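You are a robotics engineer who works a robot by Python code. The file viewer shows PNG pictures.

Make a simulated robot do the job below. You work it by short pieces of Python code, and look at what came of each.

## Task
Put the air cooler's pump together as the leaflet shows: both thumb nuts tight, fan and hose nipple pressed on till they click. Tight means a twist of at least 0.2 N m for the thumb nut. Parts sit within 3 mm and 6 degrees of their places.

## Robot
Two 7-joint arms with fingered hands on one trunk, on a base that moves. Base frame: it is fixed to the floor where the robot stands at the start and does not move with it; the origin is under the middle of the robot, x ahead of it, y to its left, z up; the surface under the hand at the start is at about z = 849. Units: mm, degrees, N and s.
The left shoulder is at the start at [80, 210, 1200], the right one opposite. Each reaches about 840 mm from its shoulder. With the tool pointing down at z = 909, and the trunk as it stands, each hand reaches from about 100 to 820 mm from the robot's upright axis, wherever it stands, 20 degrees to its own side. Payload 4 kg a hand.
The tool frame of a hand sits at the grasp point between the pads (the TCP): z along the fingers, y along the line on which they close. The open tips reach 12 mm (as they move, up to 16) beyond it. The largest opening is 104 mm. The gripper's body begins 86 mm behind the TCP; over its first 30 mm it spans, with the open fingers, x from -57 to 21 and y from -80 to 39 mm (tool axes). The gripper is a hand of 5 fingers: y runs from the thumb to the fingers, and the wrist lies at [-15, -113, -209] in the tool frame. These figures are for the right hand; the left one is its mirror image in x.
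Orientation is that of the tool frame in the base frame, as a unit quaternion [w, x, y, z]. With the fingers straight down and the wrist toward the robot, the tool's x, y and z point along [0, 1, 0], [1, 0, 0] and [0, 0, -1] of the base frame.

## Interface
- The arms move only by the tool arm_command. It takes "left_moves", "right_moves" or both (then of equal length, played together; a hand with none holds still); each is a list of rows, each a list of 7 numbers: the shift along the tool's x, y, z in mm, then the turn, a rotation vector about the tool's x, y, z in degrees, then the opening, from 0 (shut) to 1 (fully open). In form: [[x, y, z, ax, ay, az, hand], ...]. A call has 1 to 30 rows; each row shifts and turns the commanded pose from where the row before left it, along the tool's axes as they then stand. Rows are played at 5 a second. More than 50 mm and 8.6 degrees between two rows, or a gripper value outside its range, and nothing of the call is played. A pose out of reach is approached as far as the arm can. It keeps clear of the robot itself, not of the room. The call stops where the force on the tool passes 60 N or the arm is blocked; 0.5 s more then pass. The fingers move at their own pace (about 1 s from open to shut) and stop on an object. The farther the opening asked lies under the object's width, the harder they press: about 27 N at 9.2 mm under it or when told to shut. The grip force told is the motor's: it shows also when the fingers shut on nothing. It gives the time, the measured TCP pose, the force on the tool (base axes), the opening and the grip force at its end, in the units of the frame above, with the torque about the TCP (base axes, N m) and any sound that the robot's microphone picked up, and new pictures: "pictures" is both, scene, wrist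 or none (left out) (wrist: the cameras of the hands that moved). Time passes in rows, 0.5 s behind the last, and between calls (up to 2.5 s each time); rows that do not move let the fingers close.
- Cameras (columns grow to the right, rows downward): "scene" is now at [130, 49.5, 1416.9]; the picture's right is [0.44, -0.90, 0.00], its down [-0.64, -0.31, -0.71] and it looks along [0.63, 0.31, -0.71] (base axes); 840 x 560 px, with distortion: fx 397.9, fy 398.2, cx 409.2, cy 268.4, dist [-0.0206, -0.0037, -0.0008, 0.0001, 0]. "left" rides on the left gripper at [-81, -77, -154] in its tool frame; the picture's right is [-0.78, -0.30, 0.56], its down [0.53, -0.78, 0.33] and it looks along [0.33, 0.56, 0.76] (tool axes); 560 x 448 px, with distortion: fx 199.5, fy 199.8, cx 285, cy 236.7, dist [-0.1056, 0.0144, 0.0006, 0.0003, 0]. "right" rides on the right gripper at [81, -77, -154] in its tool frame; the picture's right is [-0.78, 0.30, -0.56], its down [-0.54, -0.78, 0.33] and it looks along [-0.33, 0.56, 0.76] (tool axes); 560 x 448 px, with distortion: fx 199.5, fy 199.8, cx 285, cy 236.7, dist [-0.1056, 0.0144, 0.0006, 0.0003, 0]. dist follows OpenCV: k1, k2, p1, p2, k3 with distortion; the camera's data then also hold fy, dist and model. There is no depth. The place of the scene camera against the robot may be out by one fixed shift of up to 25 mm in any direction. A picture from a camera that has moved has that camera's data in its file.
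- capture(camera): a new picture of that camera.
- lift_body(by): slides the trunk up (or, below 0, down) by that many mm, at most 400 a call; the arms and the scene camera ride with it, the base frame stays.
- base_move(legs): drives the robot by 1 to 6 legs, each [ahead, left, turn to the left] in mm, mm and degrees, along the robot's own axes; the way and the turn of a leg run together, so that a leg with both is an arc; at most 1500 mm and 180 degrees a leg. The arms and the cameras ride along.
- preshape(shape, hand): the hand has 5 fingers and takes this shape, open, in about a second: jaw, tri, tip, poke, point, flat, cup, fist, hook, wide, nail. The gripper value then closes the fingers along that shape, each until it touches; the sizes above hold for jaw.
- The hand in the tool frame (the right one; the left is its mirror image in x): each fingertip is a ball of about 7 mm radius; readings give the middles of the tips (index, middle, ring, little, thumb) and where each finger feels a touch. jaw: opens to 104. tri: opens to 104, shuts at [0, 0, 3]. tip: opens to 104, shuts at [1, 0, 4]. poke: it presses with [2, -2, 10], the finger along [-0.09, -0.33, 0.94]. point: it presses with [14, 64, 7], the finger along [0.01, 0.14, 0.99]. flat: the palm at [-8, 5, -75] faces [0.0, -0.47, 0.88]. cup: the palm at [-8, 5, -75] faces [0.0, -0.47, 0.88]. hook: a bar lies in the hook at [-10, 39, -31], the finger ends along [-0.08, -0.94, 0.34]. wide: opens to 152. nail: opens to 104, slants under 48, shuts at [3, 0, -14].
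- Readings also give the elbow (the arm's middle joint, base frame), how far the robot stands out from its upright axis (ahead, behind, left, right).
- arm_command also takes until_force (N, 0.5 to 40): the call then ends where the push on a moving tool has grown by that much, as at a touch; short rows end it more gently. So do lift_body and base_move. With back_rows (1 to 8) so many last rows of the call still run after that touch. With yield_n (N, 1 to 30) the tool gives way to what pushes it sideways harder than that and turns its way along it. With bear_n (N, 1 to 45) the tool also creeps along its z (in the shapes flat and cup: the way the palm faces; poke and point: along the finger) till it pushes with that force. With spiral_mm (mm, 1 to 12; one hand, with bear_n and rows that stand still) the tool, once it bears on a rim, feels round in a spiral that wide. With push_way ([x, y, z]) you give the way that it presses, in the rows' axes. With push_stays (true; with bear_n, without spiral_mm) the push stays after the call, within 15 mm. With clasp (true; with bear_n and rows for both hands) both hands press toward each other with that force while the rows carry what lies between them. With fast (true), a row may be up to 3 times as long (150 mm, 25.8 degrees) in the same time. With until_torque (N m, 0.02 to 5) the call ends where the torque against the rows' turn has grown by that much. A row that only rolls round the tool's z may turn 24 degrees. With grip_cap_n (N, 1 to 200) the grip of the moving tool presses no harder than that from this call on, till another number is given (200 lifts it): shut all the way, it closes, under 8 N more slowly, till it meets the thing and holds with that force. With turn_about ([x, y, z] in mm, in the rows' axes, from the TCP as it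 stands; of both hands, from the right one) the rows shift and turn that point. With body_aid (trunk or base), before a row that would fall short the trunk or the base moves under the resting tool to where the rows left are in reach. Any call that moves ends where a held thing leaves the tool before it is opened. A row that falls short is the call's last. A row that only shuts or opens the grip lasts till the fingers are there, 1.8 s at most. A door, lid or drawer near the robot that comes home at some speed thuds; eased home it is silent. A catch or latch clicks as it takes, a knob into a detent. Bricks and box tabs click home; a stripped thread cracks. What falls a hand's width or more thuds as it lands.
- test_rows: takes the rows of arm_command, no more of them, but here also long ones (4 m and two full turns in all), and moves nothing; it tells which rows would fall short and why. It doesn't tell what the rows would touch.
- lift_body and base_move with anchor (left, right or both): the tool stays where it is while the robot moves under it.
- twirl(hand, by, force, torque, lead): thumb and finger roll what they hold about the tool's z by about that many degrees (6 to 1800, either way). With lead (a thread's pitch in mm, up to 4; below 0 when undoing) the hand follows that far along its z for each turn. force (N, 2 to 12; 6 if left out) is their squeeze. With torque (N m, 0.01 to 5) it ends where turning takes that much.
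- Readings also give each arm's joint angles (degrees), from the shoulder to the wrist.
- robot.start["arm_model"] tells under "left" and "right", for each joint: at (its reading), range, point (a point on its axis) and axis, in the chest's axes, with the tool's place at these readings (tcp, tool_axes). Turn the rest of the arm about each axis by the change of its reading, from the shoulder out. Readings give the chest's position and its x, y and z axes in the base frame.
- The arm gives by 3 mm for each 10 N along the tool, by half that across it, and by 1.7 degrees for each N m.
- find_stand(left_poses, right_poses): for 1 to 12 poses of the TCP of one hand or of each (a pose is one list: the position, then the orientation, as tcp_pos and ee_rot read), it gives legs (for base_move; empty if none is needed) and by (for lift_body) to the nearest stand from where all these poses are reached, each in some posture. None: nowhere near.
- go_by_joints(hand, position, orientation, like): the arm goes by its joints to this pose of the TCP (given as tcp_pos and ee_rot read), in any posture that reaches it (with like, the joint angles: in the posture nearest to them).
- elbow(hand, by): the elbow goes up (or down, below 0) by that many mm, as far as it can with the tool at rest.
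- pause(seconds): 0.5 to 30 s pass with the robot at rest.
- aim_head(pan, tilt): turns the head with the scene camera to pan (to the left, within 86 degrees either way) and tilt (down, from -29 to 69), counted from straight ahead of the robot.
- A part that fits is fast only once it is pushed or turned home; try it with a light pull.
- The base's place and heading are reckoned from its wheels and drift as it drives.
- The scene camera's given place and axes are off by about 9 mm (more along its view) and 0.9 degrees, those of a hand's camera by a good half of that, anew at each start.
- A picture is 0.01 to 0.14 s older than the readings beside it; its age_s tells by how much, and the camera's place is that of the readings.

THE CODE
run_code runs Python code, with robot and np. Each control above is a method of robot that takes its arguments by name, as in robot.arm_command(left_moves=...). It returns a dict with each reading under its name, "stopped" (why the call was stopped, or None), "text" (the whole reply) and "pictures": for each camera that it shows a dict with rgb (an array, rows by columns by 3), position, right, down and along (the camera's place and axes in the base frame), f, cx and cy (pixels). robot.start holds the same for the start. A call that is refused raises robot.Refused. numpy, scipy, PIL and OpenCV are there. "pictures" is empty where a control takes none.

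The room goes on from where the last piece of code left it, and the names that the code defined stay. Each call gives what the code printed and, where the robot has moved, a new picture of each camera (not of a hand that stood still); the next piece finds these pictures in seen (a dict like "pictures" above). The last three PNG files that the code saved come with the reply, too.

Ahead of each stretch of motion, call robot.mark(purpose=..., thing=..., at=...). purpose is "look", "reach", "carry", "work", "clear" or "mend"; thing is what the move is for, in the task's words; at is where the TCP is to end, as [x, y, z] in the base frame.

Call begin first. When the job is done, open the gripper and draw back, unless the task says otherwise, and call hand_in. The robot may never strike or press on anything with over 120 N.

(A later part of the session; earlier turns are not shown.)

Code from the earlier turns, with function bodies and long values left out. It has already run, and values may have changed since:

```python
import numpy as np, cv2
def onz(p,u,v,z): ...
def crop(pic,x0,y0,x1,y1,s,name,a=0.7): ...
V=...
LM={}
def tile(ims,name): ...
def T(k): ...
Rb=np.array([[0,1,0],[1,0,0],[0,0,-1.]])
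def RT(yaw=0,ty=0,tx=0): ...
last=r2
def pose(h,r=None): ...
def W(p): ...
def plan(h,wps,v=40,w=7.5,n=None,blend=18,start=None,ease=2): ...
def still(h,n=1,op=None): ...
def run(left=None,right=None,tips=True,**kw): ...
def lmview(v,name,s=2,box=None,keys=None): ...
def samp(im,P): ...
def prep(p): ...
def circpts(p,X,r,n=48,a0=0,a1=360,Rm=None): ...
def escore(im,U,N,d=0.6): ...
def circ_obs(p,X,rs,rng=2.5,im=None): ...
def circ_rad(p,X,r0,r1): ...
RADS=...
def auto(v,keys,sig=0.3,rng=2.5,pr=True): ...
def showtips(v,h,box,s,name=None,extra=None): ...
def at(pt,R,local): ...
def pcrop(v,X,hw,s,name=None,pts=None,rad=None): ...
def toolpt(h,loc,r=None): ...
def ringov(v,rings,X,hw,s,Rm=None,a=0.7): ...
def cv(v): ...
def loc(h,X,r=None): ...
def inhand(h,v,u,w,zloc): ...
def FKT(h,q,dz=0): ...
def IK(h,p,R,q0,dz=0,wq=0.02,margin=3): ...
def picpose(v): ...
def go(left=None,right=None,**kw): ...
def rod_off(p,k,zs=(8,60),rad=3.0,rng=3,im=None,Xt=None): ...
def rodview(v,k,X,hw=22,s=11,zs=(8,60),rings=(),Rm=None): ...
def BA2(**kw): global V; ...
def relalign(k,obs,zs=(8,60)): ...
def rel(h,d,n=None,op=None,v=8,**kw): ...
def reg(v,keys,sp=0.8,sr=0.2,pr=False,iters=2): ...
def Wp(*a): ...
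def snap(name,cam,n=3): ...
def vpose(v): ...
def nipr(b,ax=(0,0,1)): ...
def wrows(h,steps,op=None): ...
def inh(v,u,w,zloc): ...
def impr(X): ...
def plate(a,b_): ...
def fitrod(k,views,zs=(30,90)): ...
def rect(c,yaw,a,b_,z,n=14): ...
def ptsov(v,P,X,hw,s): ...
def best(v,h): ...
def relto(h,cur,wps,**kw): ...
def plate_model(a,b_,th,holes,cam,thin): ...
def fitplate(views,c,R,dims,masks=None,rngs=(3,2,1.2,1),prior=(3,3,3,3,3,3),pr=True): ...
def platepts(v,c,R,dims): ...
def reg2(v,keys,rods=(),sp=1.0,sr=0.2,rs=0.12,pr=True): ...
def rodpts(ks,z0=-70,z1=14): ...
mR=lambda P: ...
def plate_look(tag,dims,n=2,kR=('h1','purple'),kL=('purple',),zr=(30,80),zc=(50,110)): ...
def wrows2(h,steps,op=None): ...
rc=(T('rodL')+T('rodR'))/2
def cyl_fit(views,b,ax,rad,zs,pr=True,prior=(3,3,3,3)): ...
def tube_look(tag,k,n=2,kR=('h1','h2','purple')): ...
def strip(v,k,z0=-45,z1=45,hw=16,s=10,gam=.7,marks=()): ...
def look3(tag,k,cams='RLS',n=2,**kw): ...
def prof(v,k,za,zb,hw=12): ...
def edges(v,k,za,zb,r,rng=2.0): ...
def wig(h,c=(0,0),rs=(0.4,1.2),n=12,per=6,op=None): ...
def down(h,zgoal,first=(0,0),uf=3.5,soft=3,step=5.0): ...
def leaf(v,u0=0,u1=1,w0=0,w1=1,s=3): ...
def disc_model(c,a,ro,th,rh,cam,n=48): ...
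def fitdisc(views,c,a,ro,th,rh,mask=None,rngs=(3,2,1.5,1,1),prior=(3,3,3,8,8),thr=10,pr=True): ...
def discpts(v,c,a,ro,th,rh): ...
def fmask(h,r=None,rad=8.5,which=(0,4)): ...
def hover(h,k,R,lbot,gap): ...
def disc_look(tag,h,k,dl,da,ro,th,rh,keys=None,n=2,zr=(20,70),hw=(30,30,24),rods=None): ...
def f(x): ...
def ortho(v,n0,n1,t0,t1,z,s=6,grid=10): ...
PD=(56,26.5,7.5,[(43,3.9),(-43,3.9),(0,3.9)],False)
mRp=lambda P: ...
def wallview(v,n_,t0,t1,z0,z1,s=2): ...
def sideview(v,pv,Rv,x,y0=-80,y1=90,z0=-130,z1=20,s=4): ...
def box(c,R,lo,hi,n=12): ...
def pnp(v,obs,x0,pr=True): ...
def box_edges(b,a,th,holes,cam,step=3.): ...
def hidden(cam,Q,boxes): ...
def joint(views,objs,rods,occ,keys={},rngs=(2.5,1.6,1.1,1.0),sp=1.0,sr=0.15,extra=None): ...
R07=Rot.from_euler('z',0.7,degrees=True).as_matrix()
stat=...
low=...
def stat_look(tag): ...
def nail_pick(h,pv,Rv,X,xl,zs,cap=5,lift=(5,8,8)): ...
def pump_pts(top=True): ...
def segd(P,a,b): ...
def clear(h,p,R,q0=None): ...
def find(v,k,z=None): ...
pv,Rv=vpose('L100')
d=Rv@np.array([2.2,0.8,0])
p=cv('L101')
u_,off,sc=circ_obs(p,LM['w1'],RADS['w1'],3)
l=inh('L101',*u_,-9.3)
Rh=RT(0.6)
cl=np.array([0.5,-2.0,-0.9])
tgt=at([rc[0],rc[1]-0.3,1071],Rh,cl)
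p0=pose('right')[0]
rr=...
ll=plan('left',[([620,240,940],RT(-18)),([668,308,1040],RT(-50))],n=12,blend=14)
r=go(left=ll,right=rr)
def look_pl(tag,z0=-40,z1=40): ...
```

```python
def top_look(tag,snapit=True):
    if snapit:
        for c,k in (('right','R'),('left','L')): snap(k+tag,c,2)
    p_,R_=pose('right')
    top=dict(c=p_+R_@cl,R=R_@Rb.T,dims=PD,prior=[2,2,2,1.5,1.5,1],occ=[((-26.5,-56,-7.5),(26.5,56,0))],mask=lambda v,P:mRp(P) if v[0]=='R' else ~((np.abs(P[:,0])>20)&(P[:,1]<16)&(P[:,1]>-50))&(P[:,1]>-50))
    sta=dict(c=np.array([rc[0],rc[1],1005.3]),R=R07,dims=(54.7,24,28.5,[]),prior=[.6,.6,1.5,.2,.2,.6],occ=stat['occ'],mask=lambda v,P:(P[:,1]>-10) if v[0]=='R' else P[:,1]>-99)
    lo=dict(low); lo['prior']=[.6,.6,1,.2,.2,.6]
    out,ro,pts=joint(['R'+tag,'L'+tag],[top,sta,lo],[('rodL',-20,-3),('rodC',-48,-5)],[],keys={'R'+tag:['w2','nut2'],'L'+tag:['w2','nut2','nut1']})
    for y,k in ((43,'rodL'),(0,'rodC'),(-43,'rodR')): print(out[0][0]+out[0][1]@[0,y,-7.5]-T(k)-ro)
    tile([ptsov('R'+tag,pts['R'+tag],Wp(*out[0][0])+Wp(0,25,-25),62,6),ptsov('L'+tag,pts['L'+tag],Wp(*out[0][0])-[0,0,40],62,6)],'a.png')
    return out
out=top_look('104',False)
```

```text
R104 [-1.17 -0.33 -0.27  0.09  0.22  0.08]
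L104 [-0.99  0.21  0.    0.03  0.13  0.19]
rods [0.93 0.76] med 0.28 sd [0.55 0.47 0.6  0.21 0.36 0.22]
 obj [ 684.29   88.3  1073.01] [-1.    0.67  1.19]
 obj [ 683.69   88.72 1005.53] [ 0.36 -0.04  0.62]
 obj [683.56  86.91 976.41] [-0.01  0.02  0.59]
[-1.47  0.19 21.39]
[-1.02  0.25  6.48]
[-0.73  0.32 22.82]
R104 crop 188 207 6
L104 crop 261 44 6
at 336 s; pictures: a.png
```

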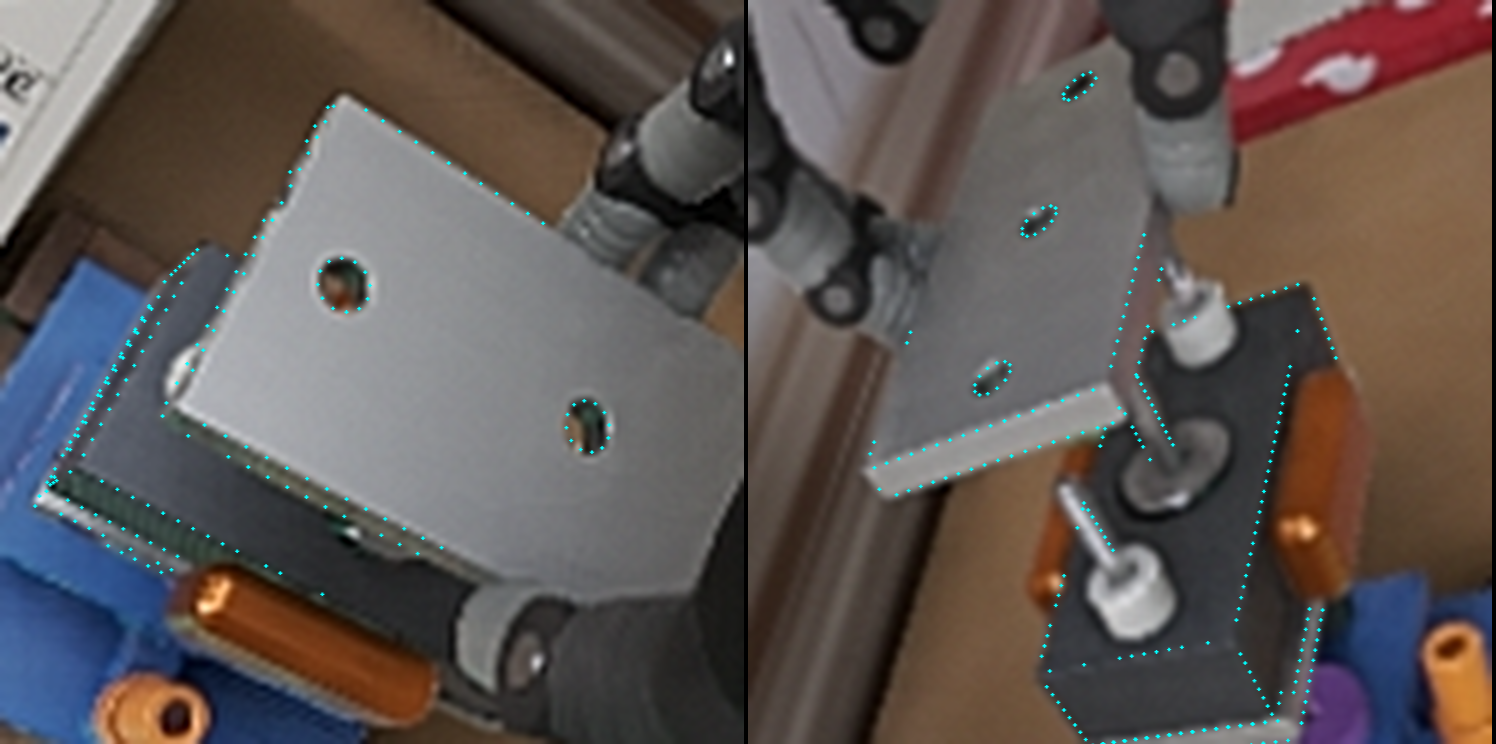

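```python
r=go(right=wrows2('right',[(-0.8,-0.6,-1,0.8,-0.5,-0.2),(0,0,-2),(0,0,-3),(0,0,-4),(0,0,-4),(0,0,-3.5)]),until_force=3.5,tips=False)
for c,k in (('right','R'),('left','L')): snap(k+'105',c,2)
tile([strip('L105',k,z0=-50,z1=30,hw=14,s=11) for k in ('rodL','rodC','rodR')]+[strip('R105',k,z0=-50,z1=30,hw=14,s=11) for k in ('rodL','rodC')],'b.png')
```

```text
t=337.1 stopped=None
right T [ 685.89   85.76 1053.6 ] yaw,ty,tx [ 0.16  0.77 -0.3 ] F [ 0.36 -2.48 -0.3 ] M [-0.01 -0.01 -0.01] open 47.1 grip 11.9 tri
  >> left_touch: [[-2.0, 7.2, -7.3], -, -, -, [-2.4, -10.2, -7.0]]
  >> right_touch: [[9.3, 23.9, 4.5], [-8.9, 24.4, 3.6], -, -, [0.5, -30.5, 3.5]]
  >> right joints allow a turn about the tool's z of: [70.0, -50.0]
L105 right of picture = (n,t) [-0.82 -0.57]
L105 right of picture = (n,t) [-0.87 -0.49]
L105 right of picture = (n,t) [-0.9  -0.43]
R105 right of picture = (n,t) [-0.43 -0.9 ]
R105 right of picture = (n,t) [-0.73 -0.68]
at 337 s; pictures: scene, right, b.png
```

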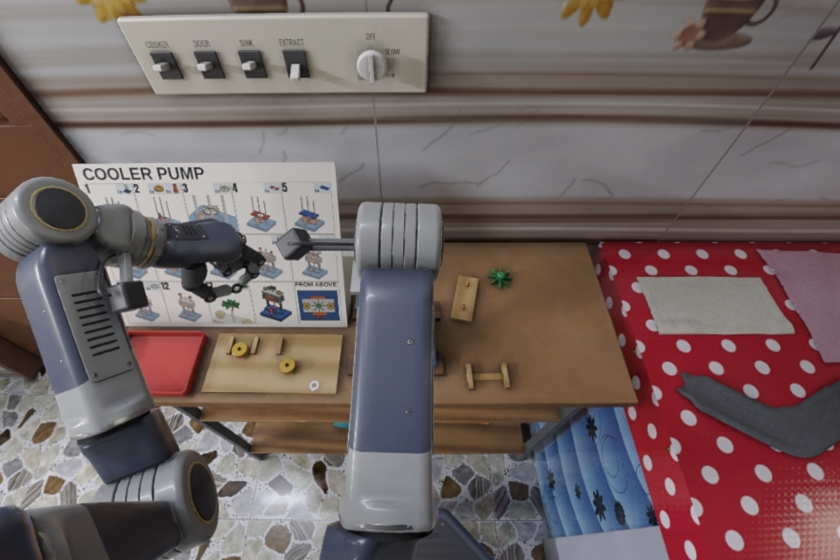

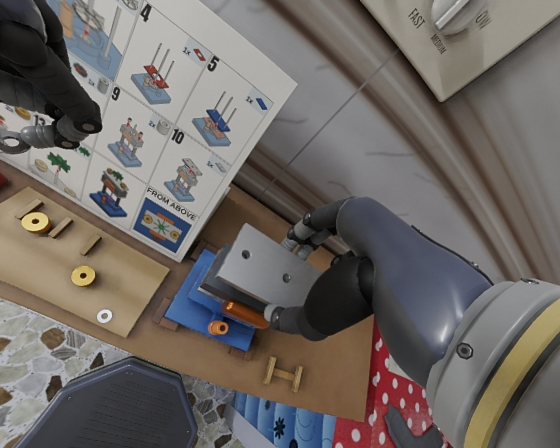

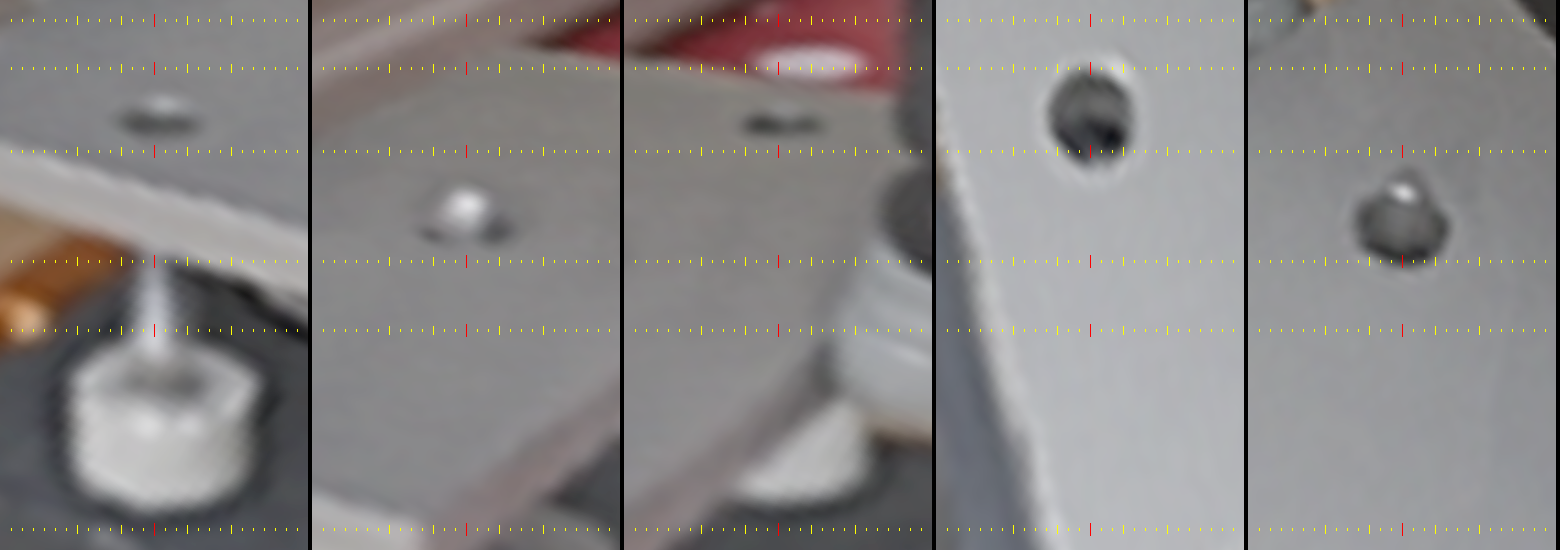

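```python
r=down('right',1019,(0.0,-0.6),uf=4,step=3.5)
```

```text
t=339.9 stopped=stopped in row 11 (right hand): the force on the tool changed by as much as was asked; the commanded pose now lies on the row's line, as far along as the tool got
right T [ 686.86   86.36 1030.9 ] yaw,ty,tx [ 0.16  0.77 -0.3 ] F [ 0.15 -0.16  0.3 ] M [ 0.01 -0.01  0.01] open 47.1 grip 12.2 tri
  >> left_touch: [[-1.8, 7.5, -6.4], -, -, -, [-2.4, -10.2, -8.0]]
  >> right_touch: [[8.6, 23.6, 3.9], [-9.3, 24.8, 3.5], -, -, [-0.2, -29.7, 2.4]]
  >> right joints allow a turn about the tool's z of: [80.0, -50.0]
  >> stopped in row 11 (right hand): the force on the tool changed by as much as was asked; the commanded pose now lies on the row's line, as far along as the tool got
at 340 s; pictures: scene, right
```

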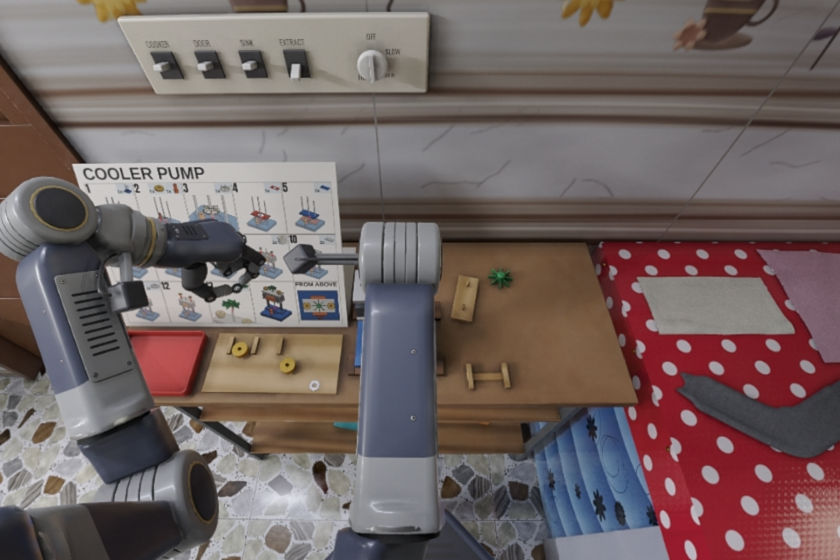

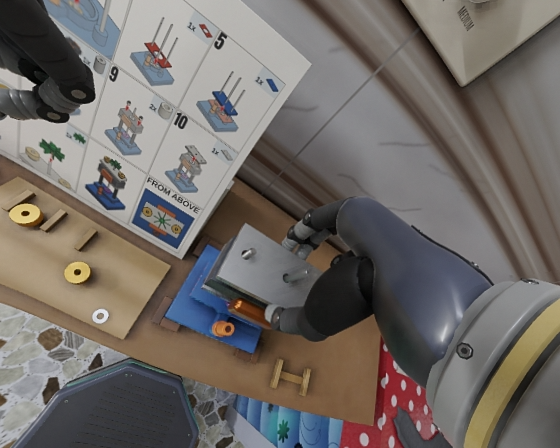

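```python
robot.mark(purpose='work',thing='second grey plate down onto the spacers',at=W([686,86,1024.5]))
z0=pose('right')[0][2]
r=go(right=wig('right',(-0.2,-0.2),rs=(0.4,0.9),n=8),bear_n=2,tips=False); print('sank',z0-pose('right')[0][2])
for c,k in (('right','R'),('left','L')): snap(k+'106',c,2)
tile([strip('L106',k,z0=-60,z1=15,hw=16,s=12) for k in ('rodL','rodC','rodR')]+[strip('R106',k,z0=-50,z1=15,hw=14,s=12) for k in ('rodL',)],'b.png')
```

```text
t=342.1 stopped=None
right T [ 686.97   85.79 1030.7 ] yaw,ty,tx [ 0.16  0.93 -0.33] F [-1.44 -1.28  2.  ] M [-0.    0.02  0.01] open 47.6 grip 12.1 tri
  >> left_touch: [[-1.8, 6.5, -6.4], -, -, -, [-2.6, -10.1, -6.3]]
  >> right_touch: [[9.4, 24.7, 4.0], [-8.7, 23.9, 3.0], -, -, [0.9, -29.2, 2.4]]
  >> right joints allow a turn about the tool's z of: [80.0, -50.0]
sank 0.20000000000004547
L106 right of picture = (n,t) [-0.82 -0.57]
L106 right of picture = (n,t) [-0.87 -0.49]
L106 right of picture = (n,t) [-0.9  -0.43]
R106 right of picture = (n,t) [-0.43 -0.9 ]
at 342 s; pictures: scene, b.png
```

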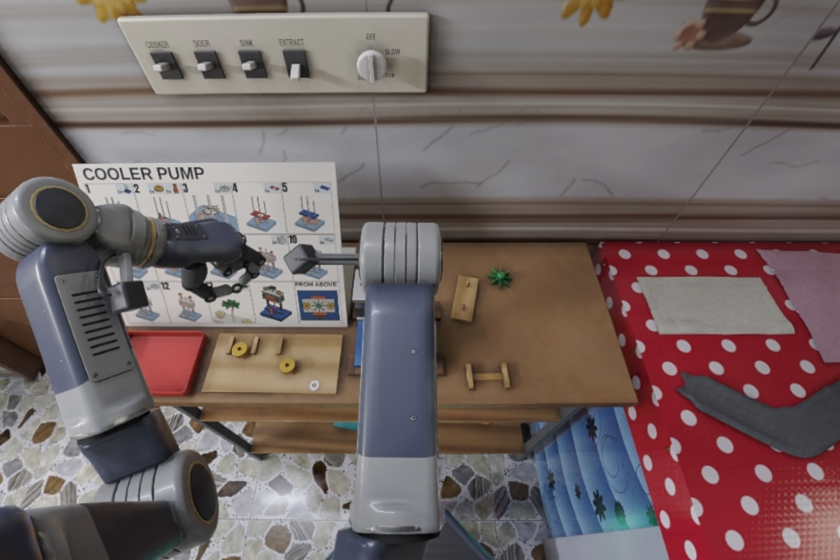

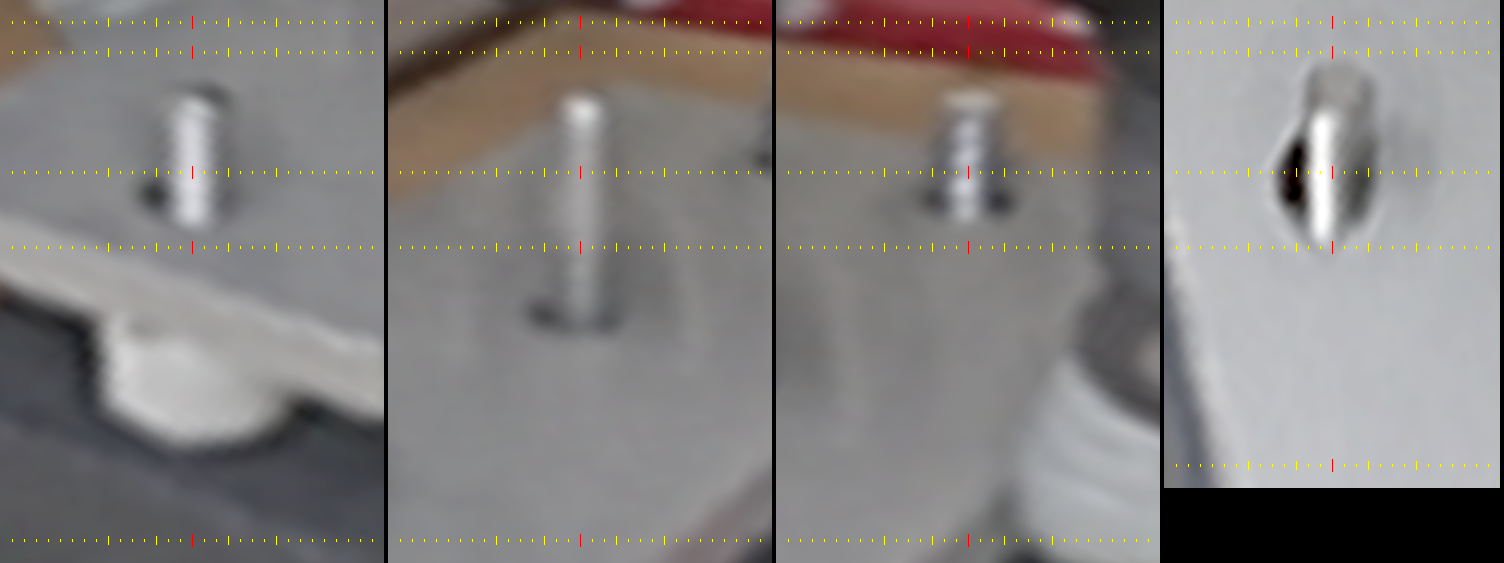

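```python
r=go(right=wrows2('right',[(0,0,1.2),(-0.4,-0.6,0,0,0,0.45),(0,0,0),(0,0,-2),(0,0,-2.5),(0,0,-2.5),(0,0,-2),(0,0,-2),(0,0,-1.5)]),until_force=4.5,tips=False)
for c,k in (('right','R'),('left','L')): snap(k+'107',c,2)
tile([strip('L107',k,z0=-60,z1=15,hw=16,s=12) for k in ('rodL','rodC','rodR')]+[strip('R107',k,z0=-50,z1=15,hw=14,s=12) for k in ('rodL',)],'b.png')
```

```text
t=343.9 stopped=stopped in row 6 (right hand): the force on the tool changed by as much as was asked; the commanded pose now lies on the row's line, as far along as the tool got
right T [ 686.59   85.93 1031.1 ] yaw,ty,tx [ 0.64  0.77 -0.31] F [-0.34  0.23  1.5 ] M [ 0.01  0.04 -0.02] open 47.2 grip 11.7 tri
  >> left_touch: [[-2.3, 7.3, -7.0], -, -, -, [-2.4, -9.5, -6.6]]
  >> right_touch: [[8.6, 24.9, 4.0], [-9.4, 24.7, 3.8], -, -, [1.0, -29.3, 3.2]]
  >> right joints allow a turn about the tool's z of: [80.0, -50.0]
  >> stopped in row 6 (right hand): the force on the tool changed by as much as was asked; the commanded pose now lies on the row's line, as far along as the tool got
L107 right of picture = (n,t) [-0.82 -0.57]
L107 right of picture = (n,t) [-0.87 -0.49]
L107 right of picture = (n,t) [-0.9  -0.43]
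R107 right of picture = (n,t) [-0.42 -0.91]
at 344 s; pictures: scene, b.png
```

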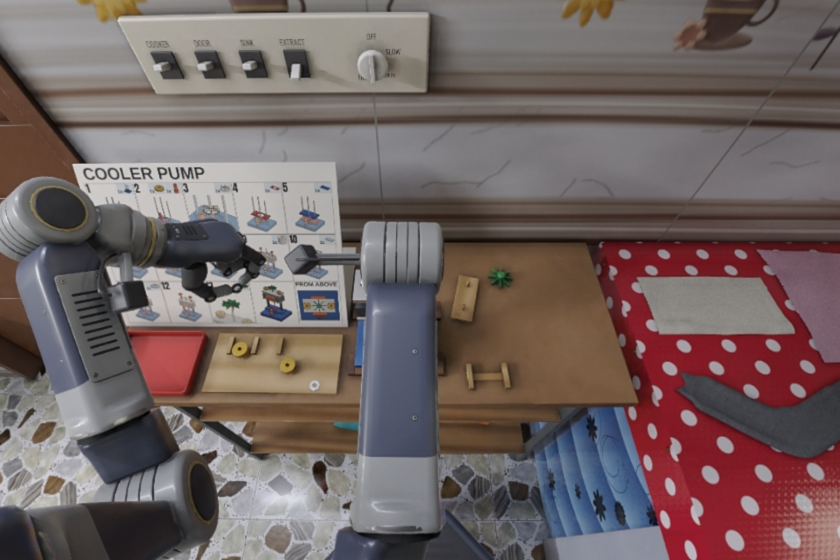

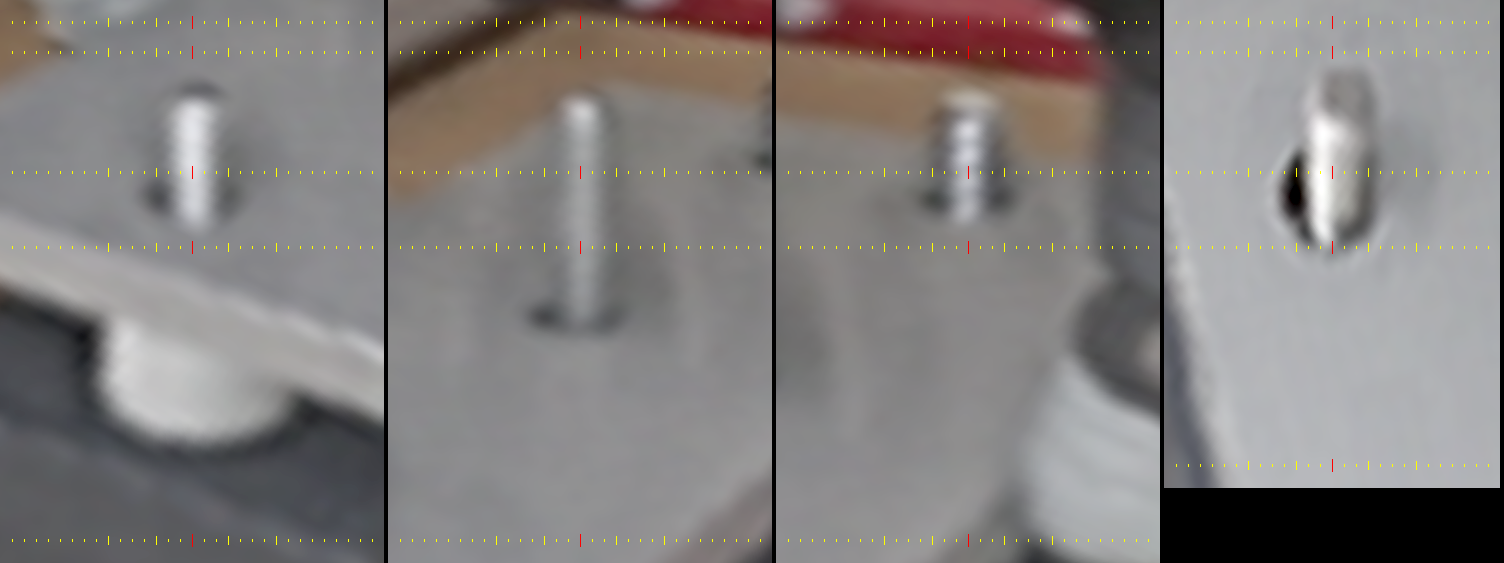

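```python
r=go(right=wrows2('right',[(0,0,1.5),(0.1,-1.1,0),(0,0,0),(0,0,-2),(0,0,-2.5),(0,0,-2.5),(0,0,-2),(0,0,-2),(0,0,-1.5)]),until_force=4.5,tips=False)
for c,k in (('right','R'),('left','L')): snap(k+'108',c,2)
tile([strip('L108',k,z0=-60,z1=15,hw=16,s=12) for k in ('rodL','rodC','rodR')]+[strip('R108',k,z0=-50,z1=15,hw=14,s=12) for k in ('rodL',)],'b.png')
```

```text
t=346.2 stopped=stopped in row 9 (right hand): the force on the tool changed by as much as was asked; the commanded pose now lies on the row's line, as far along as the tool got
right T [ 687.52   84.41 1022.9 ] yaw,ty,tx [ 0.64  0.77 -0.31] F [ 0.36 -0.46  0.4 ] M [0.   0.01 0.06] open 43.0 grip 11.9 tri
  >> right_touch: [[9.3, 25.2, 4.1], [-10.2, 24.6, 4.0], -, -, [0.0, -29.0, 2.9]]
  >> right joints allow a turn about the tool's z of: [80.0, -50.0]
  >> stopped in row 9 (right hand): the force on the tool changed by as much as was asked; the commanded pose now lies on the row's line, as far along as the tool got
L108 right of picture = (n,t) [-0.82 -0.57]
L108 right of picture = (n,t) [-0.87 -0.49]
L108 right of picture = (n,t) [-0.9  -0.43]
R108 right of picture = (n,t) [-0.41 -0.91]
at 347 s; pictures: scene, right, left, b.png
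```

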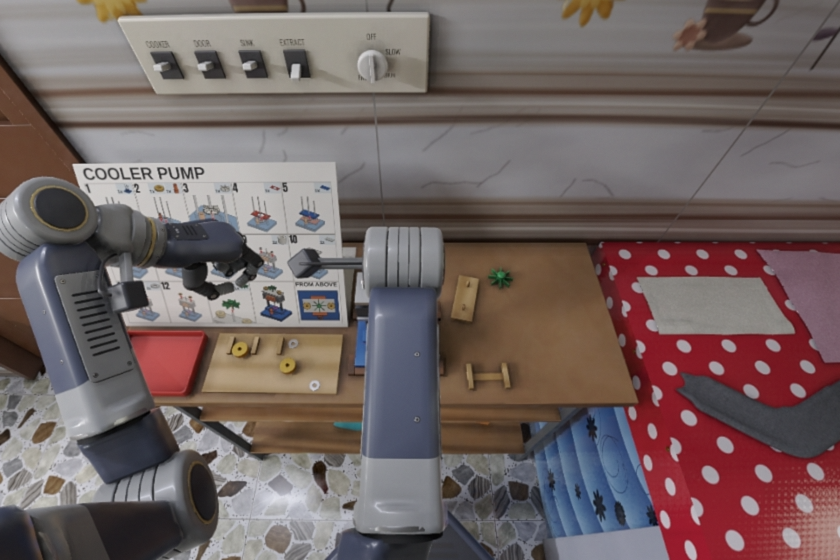

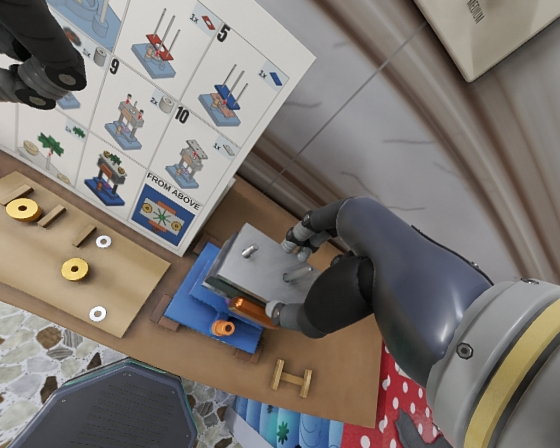

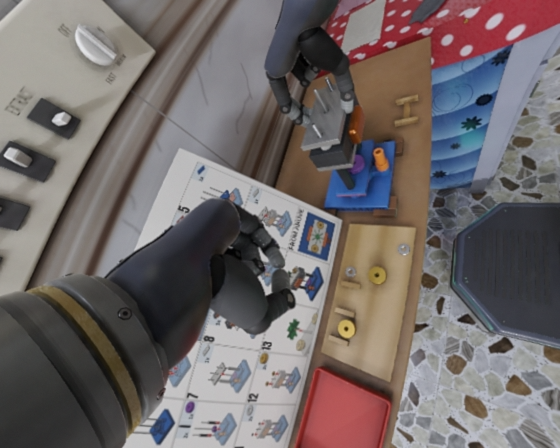

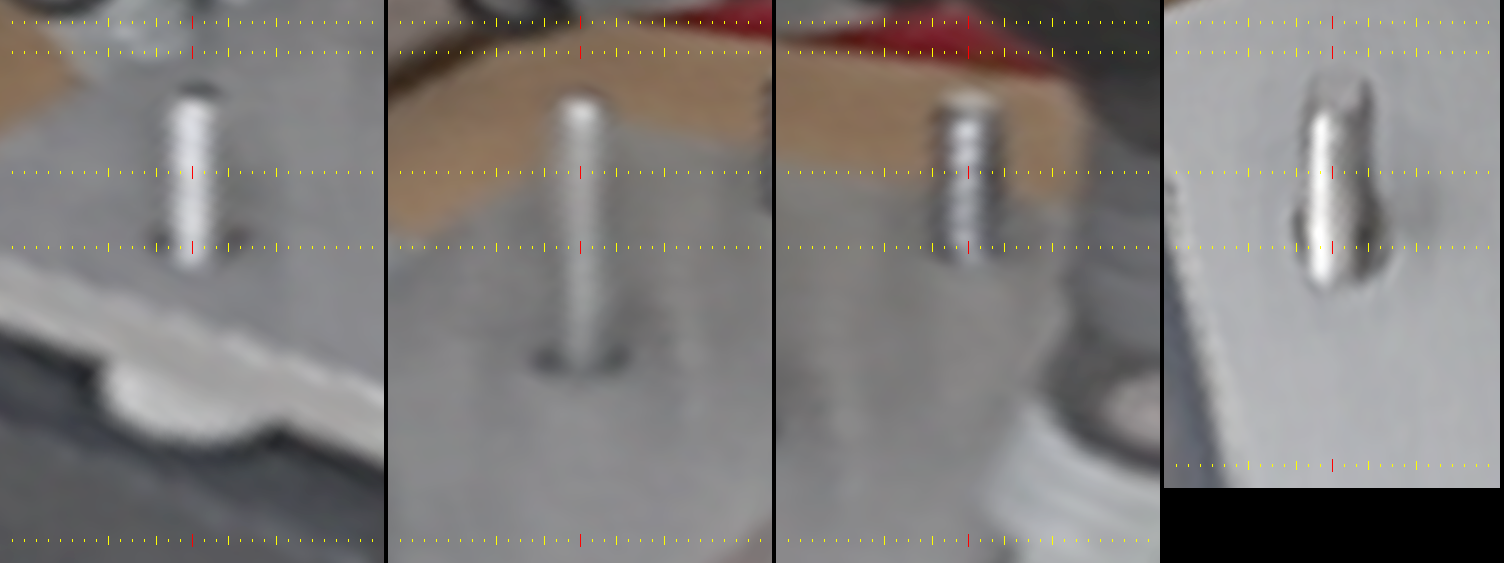

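```python
snap('S109','scene',4); snap('L109','left',3); snap('R109','right',3)
reg('S109',['w2','nut2','nut1']); reg('L109',['w2','nut2','nut1']); reg('R109',['w2','nut2','nut1'])
LM['w1']=onz(cv('S109'),294,343,860.2)
Xs=[find(v,'w1',860.2) for v in ('S109','L109','R109')]
tile([ortho(v,600,720,230,320,860.2,6) for v in ('S109','L109','R109')],'a.png')
```

```text
S109 reg [ 0.01 -0.1   0.06 -0.07 -0.02  0.19] med 0.24 []
L109 reg [-0.63  0.37  0.16  0.07  0.27  0.47] med 0.22 []
R109 reg [-0.46  0.    0.46  0.1   0.3   0.38] med 0.22 []
w1 at [667.74 273.52 860.2 ] px off [-1.54  0.14] score 14.6
w1 at [667.35 273.25 860.2 ] px off [0.1  1.49] score 12.2
w1 at [667.83 273.23 860.2 ] px off [-1.81 -0.87] score 31.5
at 347 s; pictures: a.png
```

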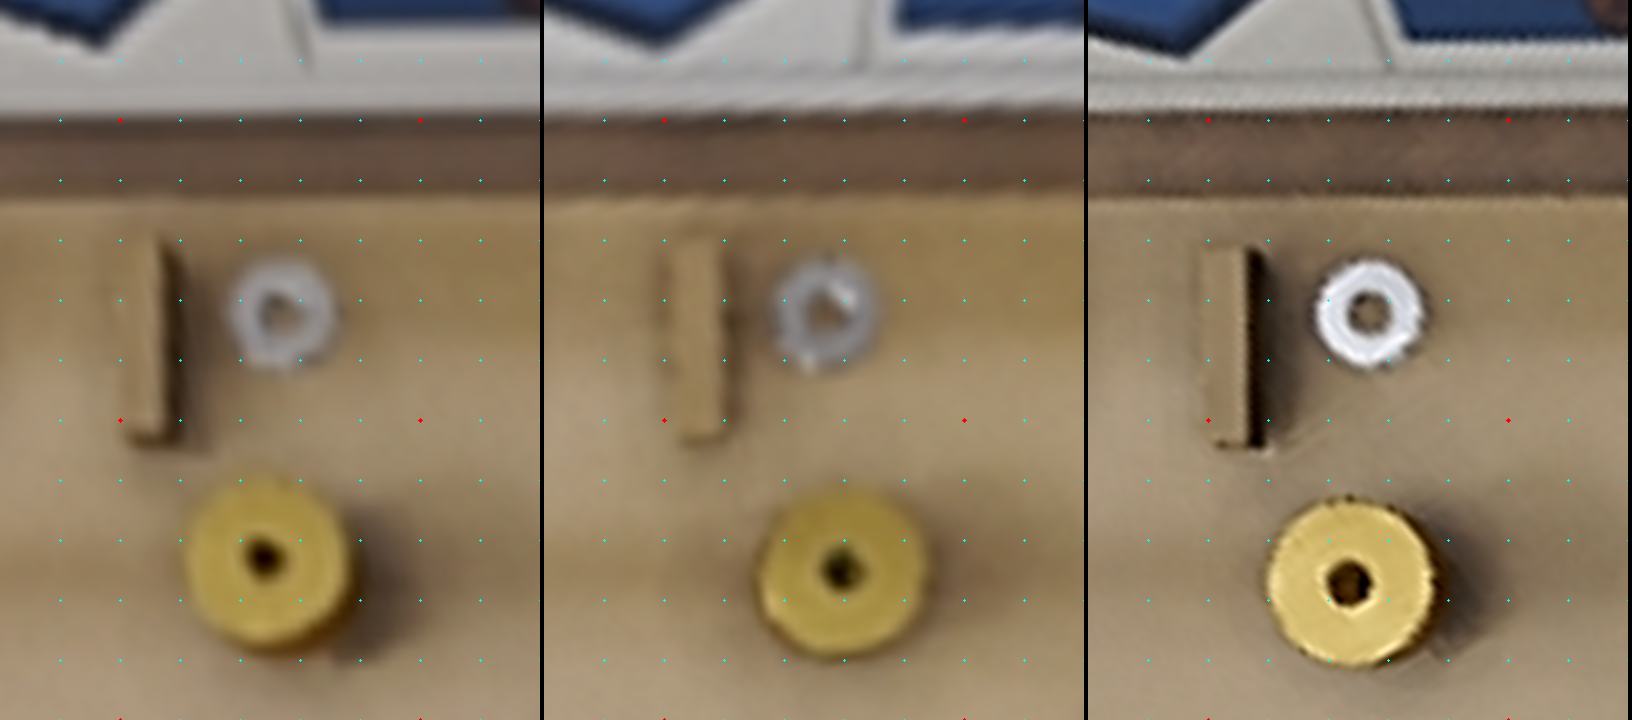

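```python
import inspect
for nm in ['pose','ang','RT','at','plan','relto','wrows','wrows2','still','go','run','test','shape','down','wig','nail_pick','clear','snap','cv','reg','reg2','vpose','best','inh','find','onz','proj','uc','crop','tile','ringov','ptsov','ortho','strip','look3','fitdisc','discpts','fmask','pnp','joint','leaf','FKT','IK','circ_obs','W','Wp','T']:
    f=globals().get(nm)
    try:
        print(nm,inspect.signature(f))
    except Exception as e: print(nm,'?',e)
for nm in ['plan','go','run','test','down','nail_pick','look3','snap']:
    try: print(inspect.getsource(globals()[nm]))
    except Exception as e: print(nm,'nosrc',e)
print(LM.keys()); print(list(V.keys())[-10:])
print(last.keys() if isinstance(last,dict) else type(last))
```

```text
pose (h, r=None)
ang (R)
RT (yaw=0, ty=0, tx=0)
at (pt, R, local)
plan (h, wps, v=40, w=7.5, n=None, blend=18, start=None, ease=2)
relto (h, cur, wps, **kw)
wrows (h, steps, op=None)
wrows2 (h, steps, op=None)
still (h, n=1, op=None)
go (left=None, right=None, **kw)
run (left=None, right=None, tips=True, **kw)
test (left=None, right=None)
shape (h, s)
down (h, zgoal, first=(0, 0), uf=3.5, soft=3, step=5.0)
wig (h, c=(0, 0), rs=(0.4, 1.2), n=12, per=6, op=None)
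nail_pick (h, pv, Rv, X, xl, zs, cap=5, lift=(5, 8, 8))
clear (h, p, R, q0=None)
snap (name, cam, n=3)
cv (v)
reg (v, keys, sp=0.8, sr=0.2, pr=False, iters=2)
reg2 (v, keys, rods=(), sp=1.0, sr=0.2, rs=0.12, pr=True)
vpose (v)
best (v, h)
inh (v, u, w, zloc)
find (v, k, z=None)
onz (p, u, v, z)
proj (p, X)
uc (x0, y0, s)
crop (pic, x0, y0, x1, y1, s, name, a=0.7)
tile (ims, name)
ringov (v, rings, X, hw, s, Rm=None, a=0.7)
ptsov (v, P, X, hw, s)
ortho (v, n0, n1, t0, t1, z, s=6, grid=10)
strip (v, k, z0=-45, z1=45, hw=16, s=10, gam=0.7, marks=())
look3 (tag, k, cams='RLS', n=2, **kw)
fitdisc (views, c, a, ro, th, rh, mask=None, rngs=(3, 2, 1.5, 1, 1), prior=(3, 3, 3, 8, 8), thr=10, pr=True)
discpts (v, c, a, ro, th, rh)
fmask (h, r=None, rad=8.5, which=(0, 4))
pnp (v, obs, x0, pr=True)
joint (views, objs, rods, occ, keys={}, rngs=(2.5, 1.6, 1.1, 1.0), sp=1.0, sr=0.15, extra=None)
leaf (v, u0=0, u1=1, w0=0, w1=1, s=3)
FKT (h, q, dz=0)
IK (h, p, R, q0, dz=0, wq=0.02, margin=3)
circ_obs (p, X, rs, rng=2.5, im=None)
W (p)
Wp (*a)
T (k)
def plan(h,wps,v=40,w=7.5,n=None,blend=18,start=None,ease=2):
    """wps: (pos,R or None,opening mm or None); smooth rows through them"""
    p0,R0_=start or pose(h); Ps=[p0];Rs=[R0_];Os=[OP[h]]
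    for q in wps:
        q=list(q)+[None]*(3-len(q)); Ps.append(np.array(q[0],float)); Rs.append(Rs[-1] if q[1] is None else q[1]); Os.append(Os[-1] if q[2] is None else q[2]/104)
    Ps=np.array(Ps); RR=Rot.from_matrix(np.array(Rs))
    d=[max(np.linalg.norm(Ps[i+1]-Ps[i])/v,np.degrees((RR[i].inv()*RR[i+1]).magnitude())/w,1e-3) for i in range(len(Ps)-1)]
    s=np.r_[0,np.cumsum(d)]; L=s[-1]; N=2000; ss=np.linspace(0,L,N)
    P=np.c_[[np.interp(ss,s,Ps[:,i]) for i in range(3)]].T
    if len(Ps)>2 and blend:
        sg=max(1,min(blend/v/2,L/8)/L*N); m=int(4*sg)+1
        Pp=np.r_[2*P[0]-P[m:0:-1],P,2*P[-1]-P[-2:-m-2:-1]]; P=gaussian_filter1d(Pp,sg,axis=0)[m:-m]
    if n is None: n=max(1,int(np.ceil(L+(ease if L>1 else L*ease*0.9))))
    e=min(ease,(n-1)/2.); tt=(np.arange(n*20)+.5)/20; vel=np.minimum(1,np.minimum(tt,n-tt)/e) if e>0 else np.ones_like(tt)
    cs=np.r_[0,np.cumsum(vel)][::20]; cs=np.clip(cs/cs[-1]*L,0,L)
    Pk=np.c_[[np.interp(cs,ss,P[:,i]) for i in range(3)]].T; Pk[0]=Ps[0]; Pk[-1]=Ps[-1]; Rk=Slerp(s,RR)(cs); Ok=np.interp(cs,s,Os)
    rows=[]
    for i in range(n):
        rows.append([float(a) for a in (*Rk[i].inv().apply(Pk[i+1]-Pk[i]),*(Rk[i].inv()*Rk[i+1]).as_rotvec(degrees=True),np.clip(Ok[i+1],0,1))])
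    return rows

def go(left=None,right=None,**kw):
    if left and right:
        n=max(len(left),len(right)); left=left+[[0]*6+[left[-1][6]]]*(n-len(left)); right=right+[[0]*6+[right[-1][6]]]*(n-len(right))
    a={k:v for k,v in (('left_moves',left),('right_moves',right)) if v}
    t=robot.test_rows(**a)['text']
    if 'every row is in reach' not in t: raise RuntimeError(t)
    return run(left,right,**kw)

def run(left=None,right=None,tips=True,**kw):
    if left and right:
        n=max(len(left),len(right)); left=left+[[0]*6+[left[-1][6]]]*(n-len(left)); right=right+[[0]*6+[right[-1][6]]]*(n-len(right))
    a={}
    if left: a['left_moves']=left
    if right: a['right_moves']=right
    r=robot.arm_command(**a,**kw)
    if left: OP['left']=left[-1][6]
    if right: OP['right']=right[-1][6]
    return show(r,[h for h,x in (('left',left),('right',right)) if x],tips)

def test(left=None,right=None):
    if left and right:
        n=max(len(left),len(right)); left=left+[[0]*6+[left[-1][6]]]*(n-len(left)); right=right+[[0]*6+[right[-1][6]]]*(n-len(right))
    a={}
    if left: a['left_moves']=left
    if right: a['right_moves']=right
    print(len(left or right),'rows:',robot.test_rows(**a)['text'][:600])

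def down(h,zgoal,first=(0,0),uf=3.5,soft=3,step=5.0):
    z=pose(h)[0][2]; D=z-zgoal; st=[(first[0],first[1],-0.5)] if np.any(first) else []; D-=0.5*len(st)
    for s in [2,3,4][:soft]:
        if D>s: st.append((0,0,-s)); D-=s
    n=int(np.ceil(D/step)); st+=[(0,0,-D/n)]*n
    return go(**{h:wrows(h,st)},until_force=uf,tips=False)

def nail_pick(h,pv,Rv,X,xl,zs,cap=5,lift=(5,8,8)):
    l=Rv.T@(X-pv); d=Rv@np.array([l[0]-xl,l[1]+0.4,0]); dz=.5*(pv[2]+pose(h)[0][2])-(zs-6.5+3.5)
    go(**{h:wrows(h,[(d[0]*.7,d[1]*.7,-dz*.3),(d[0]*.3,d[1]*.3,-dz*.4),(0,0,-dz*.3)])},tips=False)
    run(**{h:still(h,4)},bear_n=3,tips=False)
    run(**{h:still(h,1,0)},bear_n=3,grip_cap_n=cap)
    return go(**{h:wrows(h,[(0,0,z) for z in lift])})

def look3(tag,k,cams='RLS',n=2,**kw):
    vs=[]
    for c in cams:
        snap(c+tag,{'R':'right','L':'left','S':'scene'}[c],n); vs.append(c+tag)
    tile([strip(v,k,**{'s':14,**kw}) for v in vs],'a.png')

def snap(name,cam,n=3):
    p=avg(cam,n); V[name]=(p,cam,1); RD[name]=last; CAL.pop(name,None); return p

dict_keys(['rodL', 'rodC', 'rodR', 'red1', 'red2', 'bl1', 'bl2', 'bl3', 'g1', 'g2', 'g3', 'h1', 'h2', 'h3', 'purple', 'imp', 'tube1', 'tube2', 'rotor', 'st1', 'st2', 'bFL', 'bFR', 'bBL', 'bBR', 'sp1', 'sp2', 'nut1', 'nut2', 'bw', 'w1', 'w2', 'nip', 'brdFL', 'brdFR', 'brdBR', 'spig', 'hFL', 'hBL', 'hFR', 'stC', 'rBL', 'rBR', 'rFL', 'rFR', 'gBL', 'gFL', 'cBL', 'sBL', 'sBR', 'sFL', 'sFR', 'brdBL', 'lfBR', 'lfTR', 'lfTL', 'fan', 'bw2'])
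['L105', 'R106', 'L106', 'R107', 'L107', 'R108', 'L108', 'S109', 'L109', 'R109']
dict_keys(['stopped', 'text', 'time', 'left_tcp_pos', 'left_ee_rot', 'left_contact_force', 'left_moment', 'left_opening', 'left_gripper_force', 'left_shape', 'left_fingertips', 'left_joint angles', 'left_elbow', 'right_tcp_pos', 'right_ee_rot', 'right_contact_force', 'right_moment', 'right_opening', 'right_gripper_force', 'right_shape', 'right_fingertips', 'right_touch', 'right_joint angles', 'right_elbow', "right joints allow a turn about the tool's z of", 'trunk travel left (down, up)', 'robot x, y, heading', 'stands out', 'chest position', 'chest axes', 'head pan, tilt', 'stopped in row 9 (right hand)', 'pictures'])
at 347 s; pictures: none, as the robot has not moved
```

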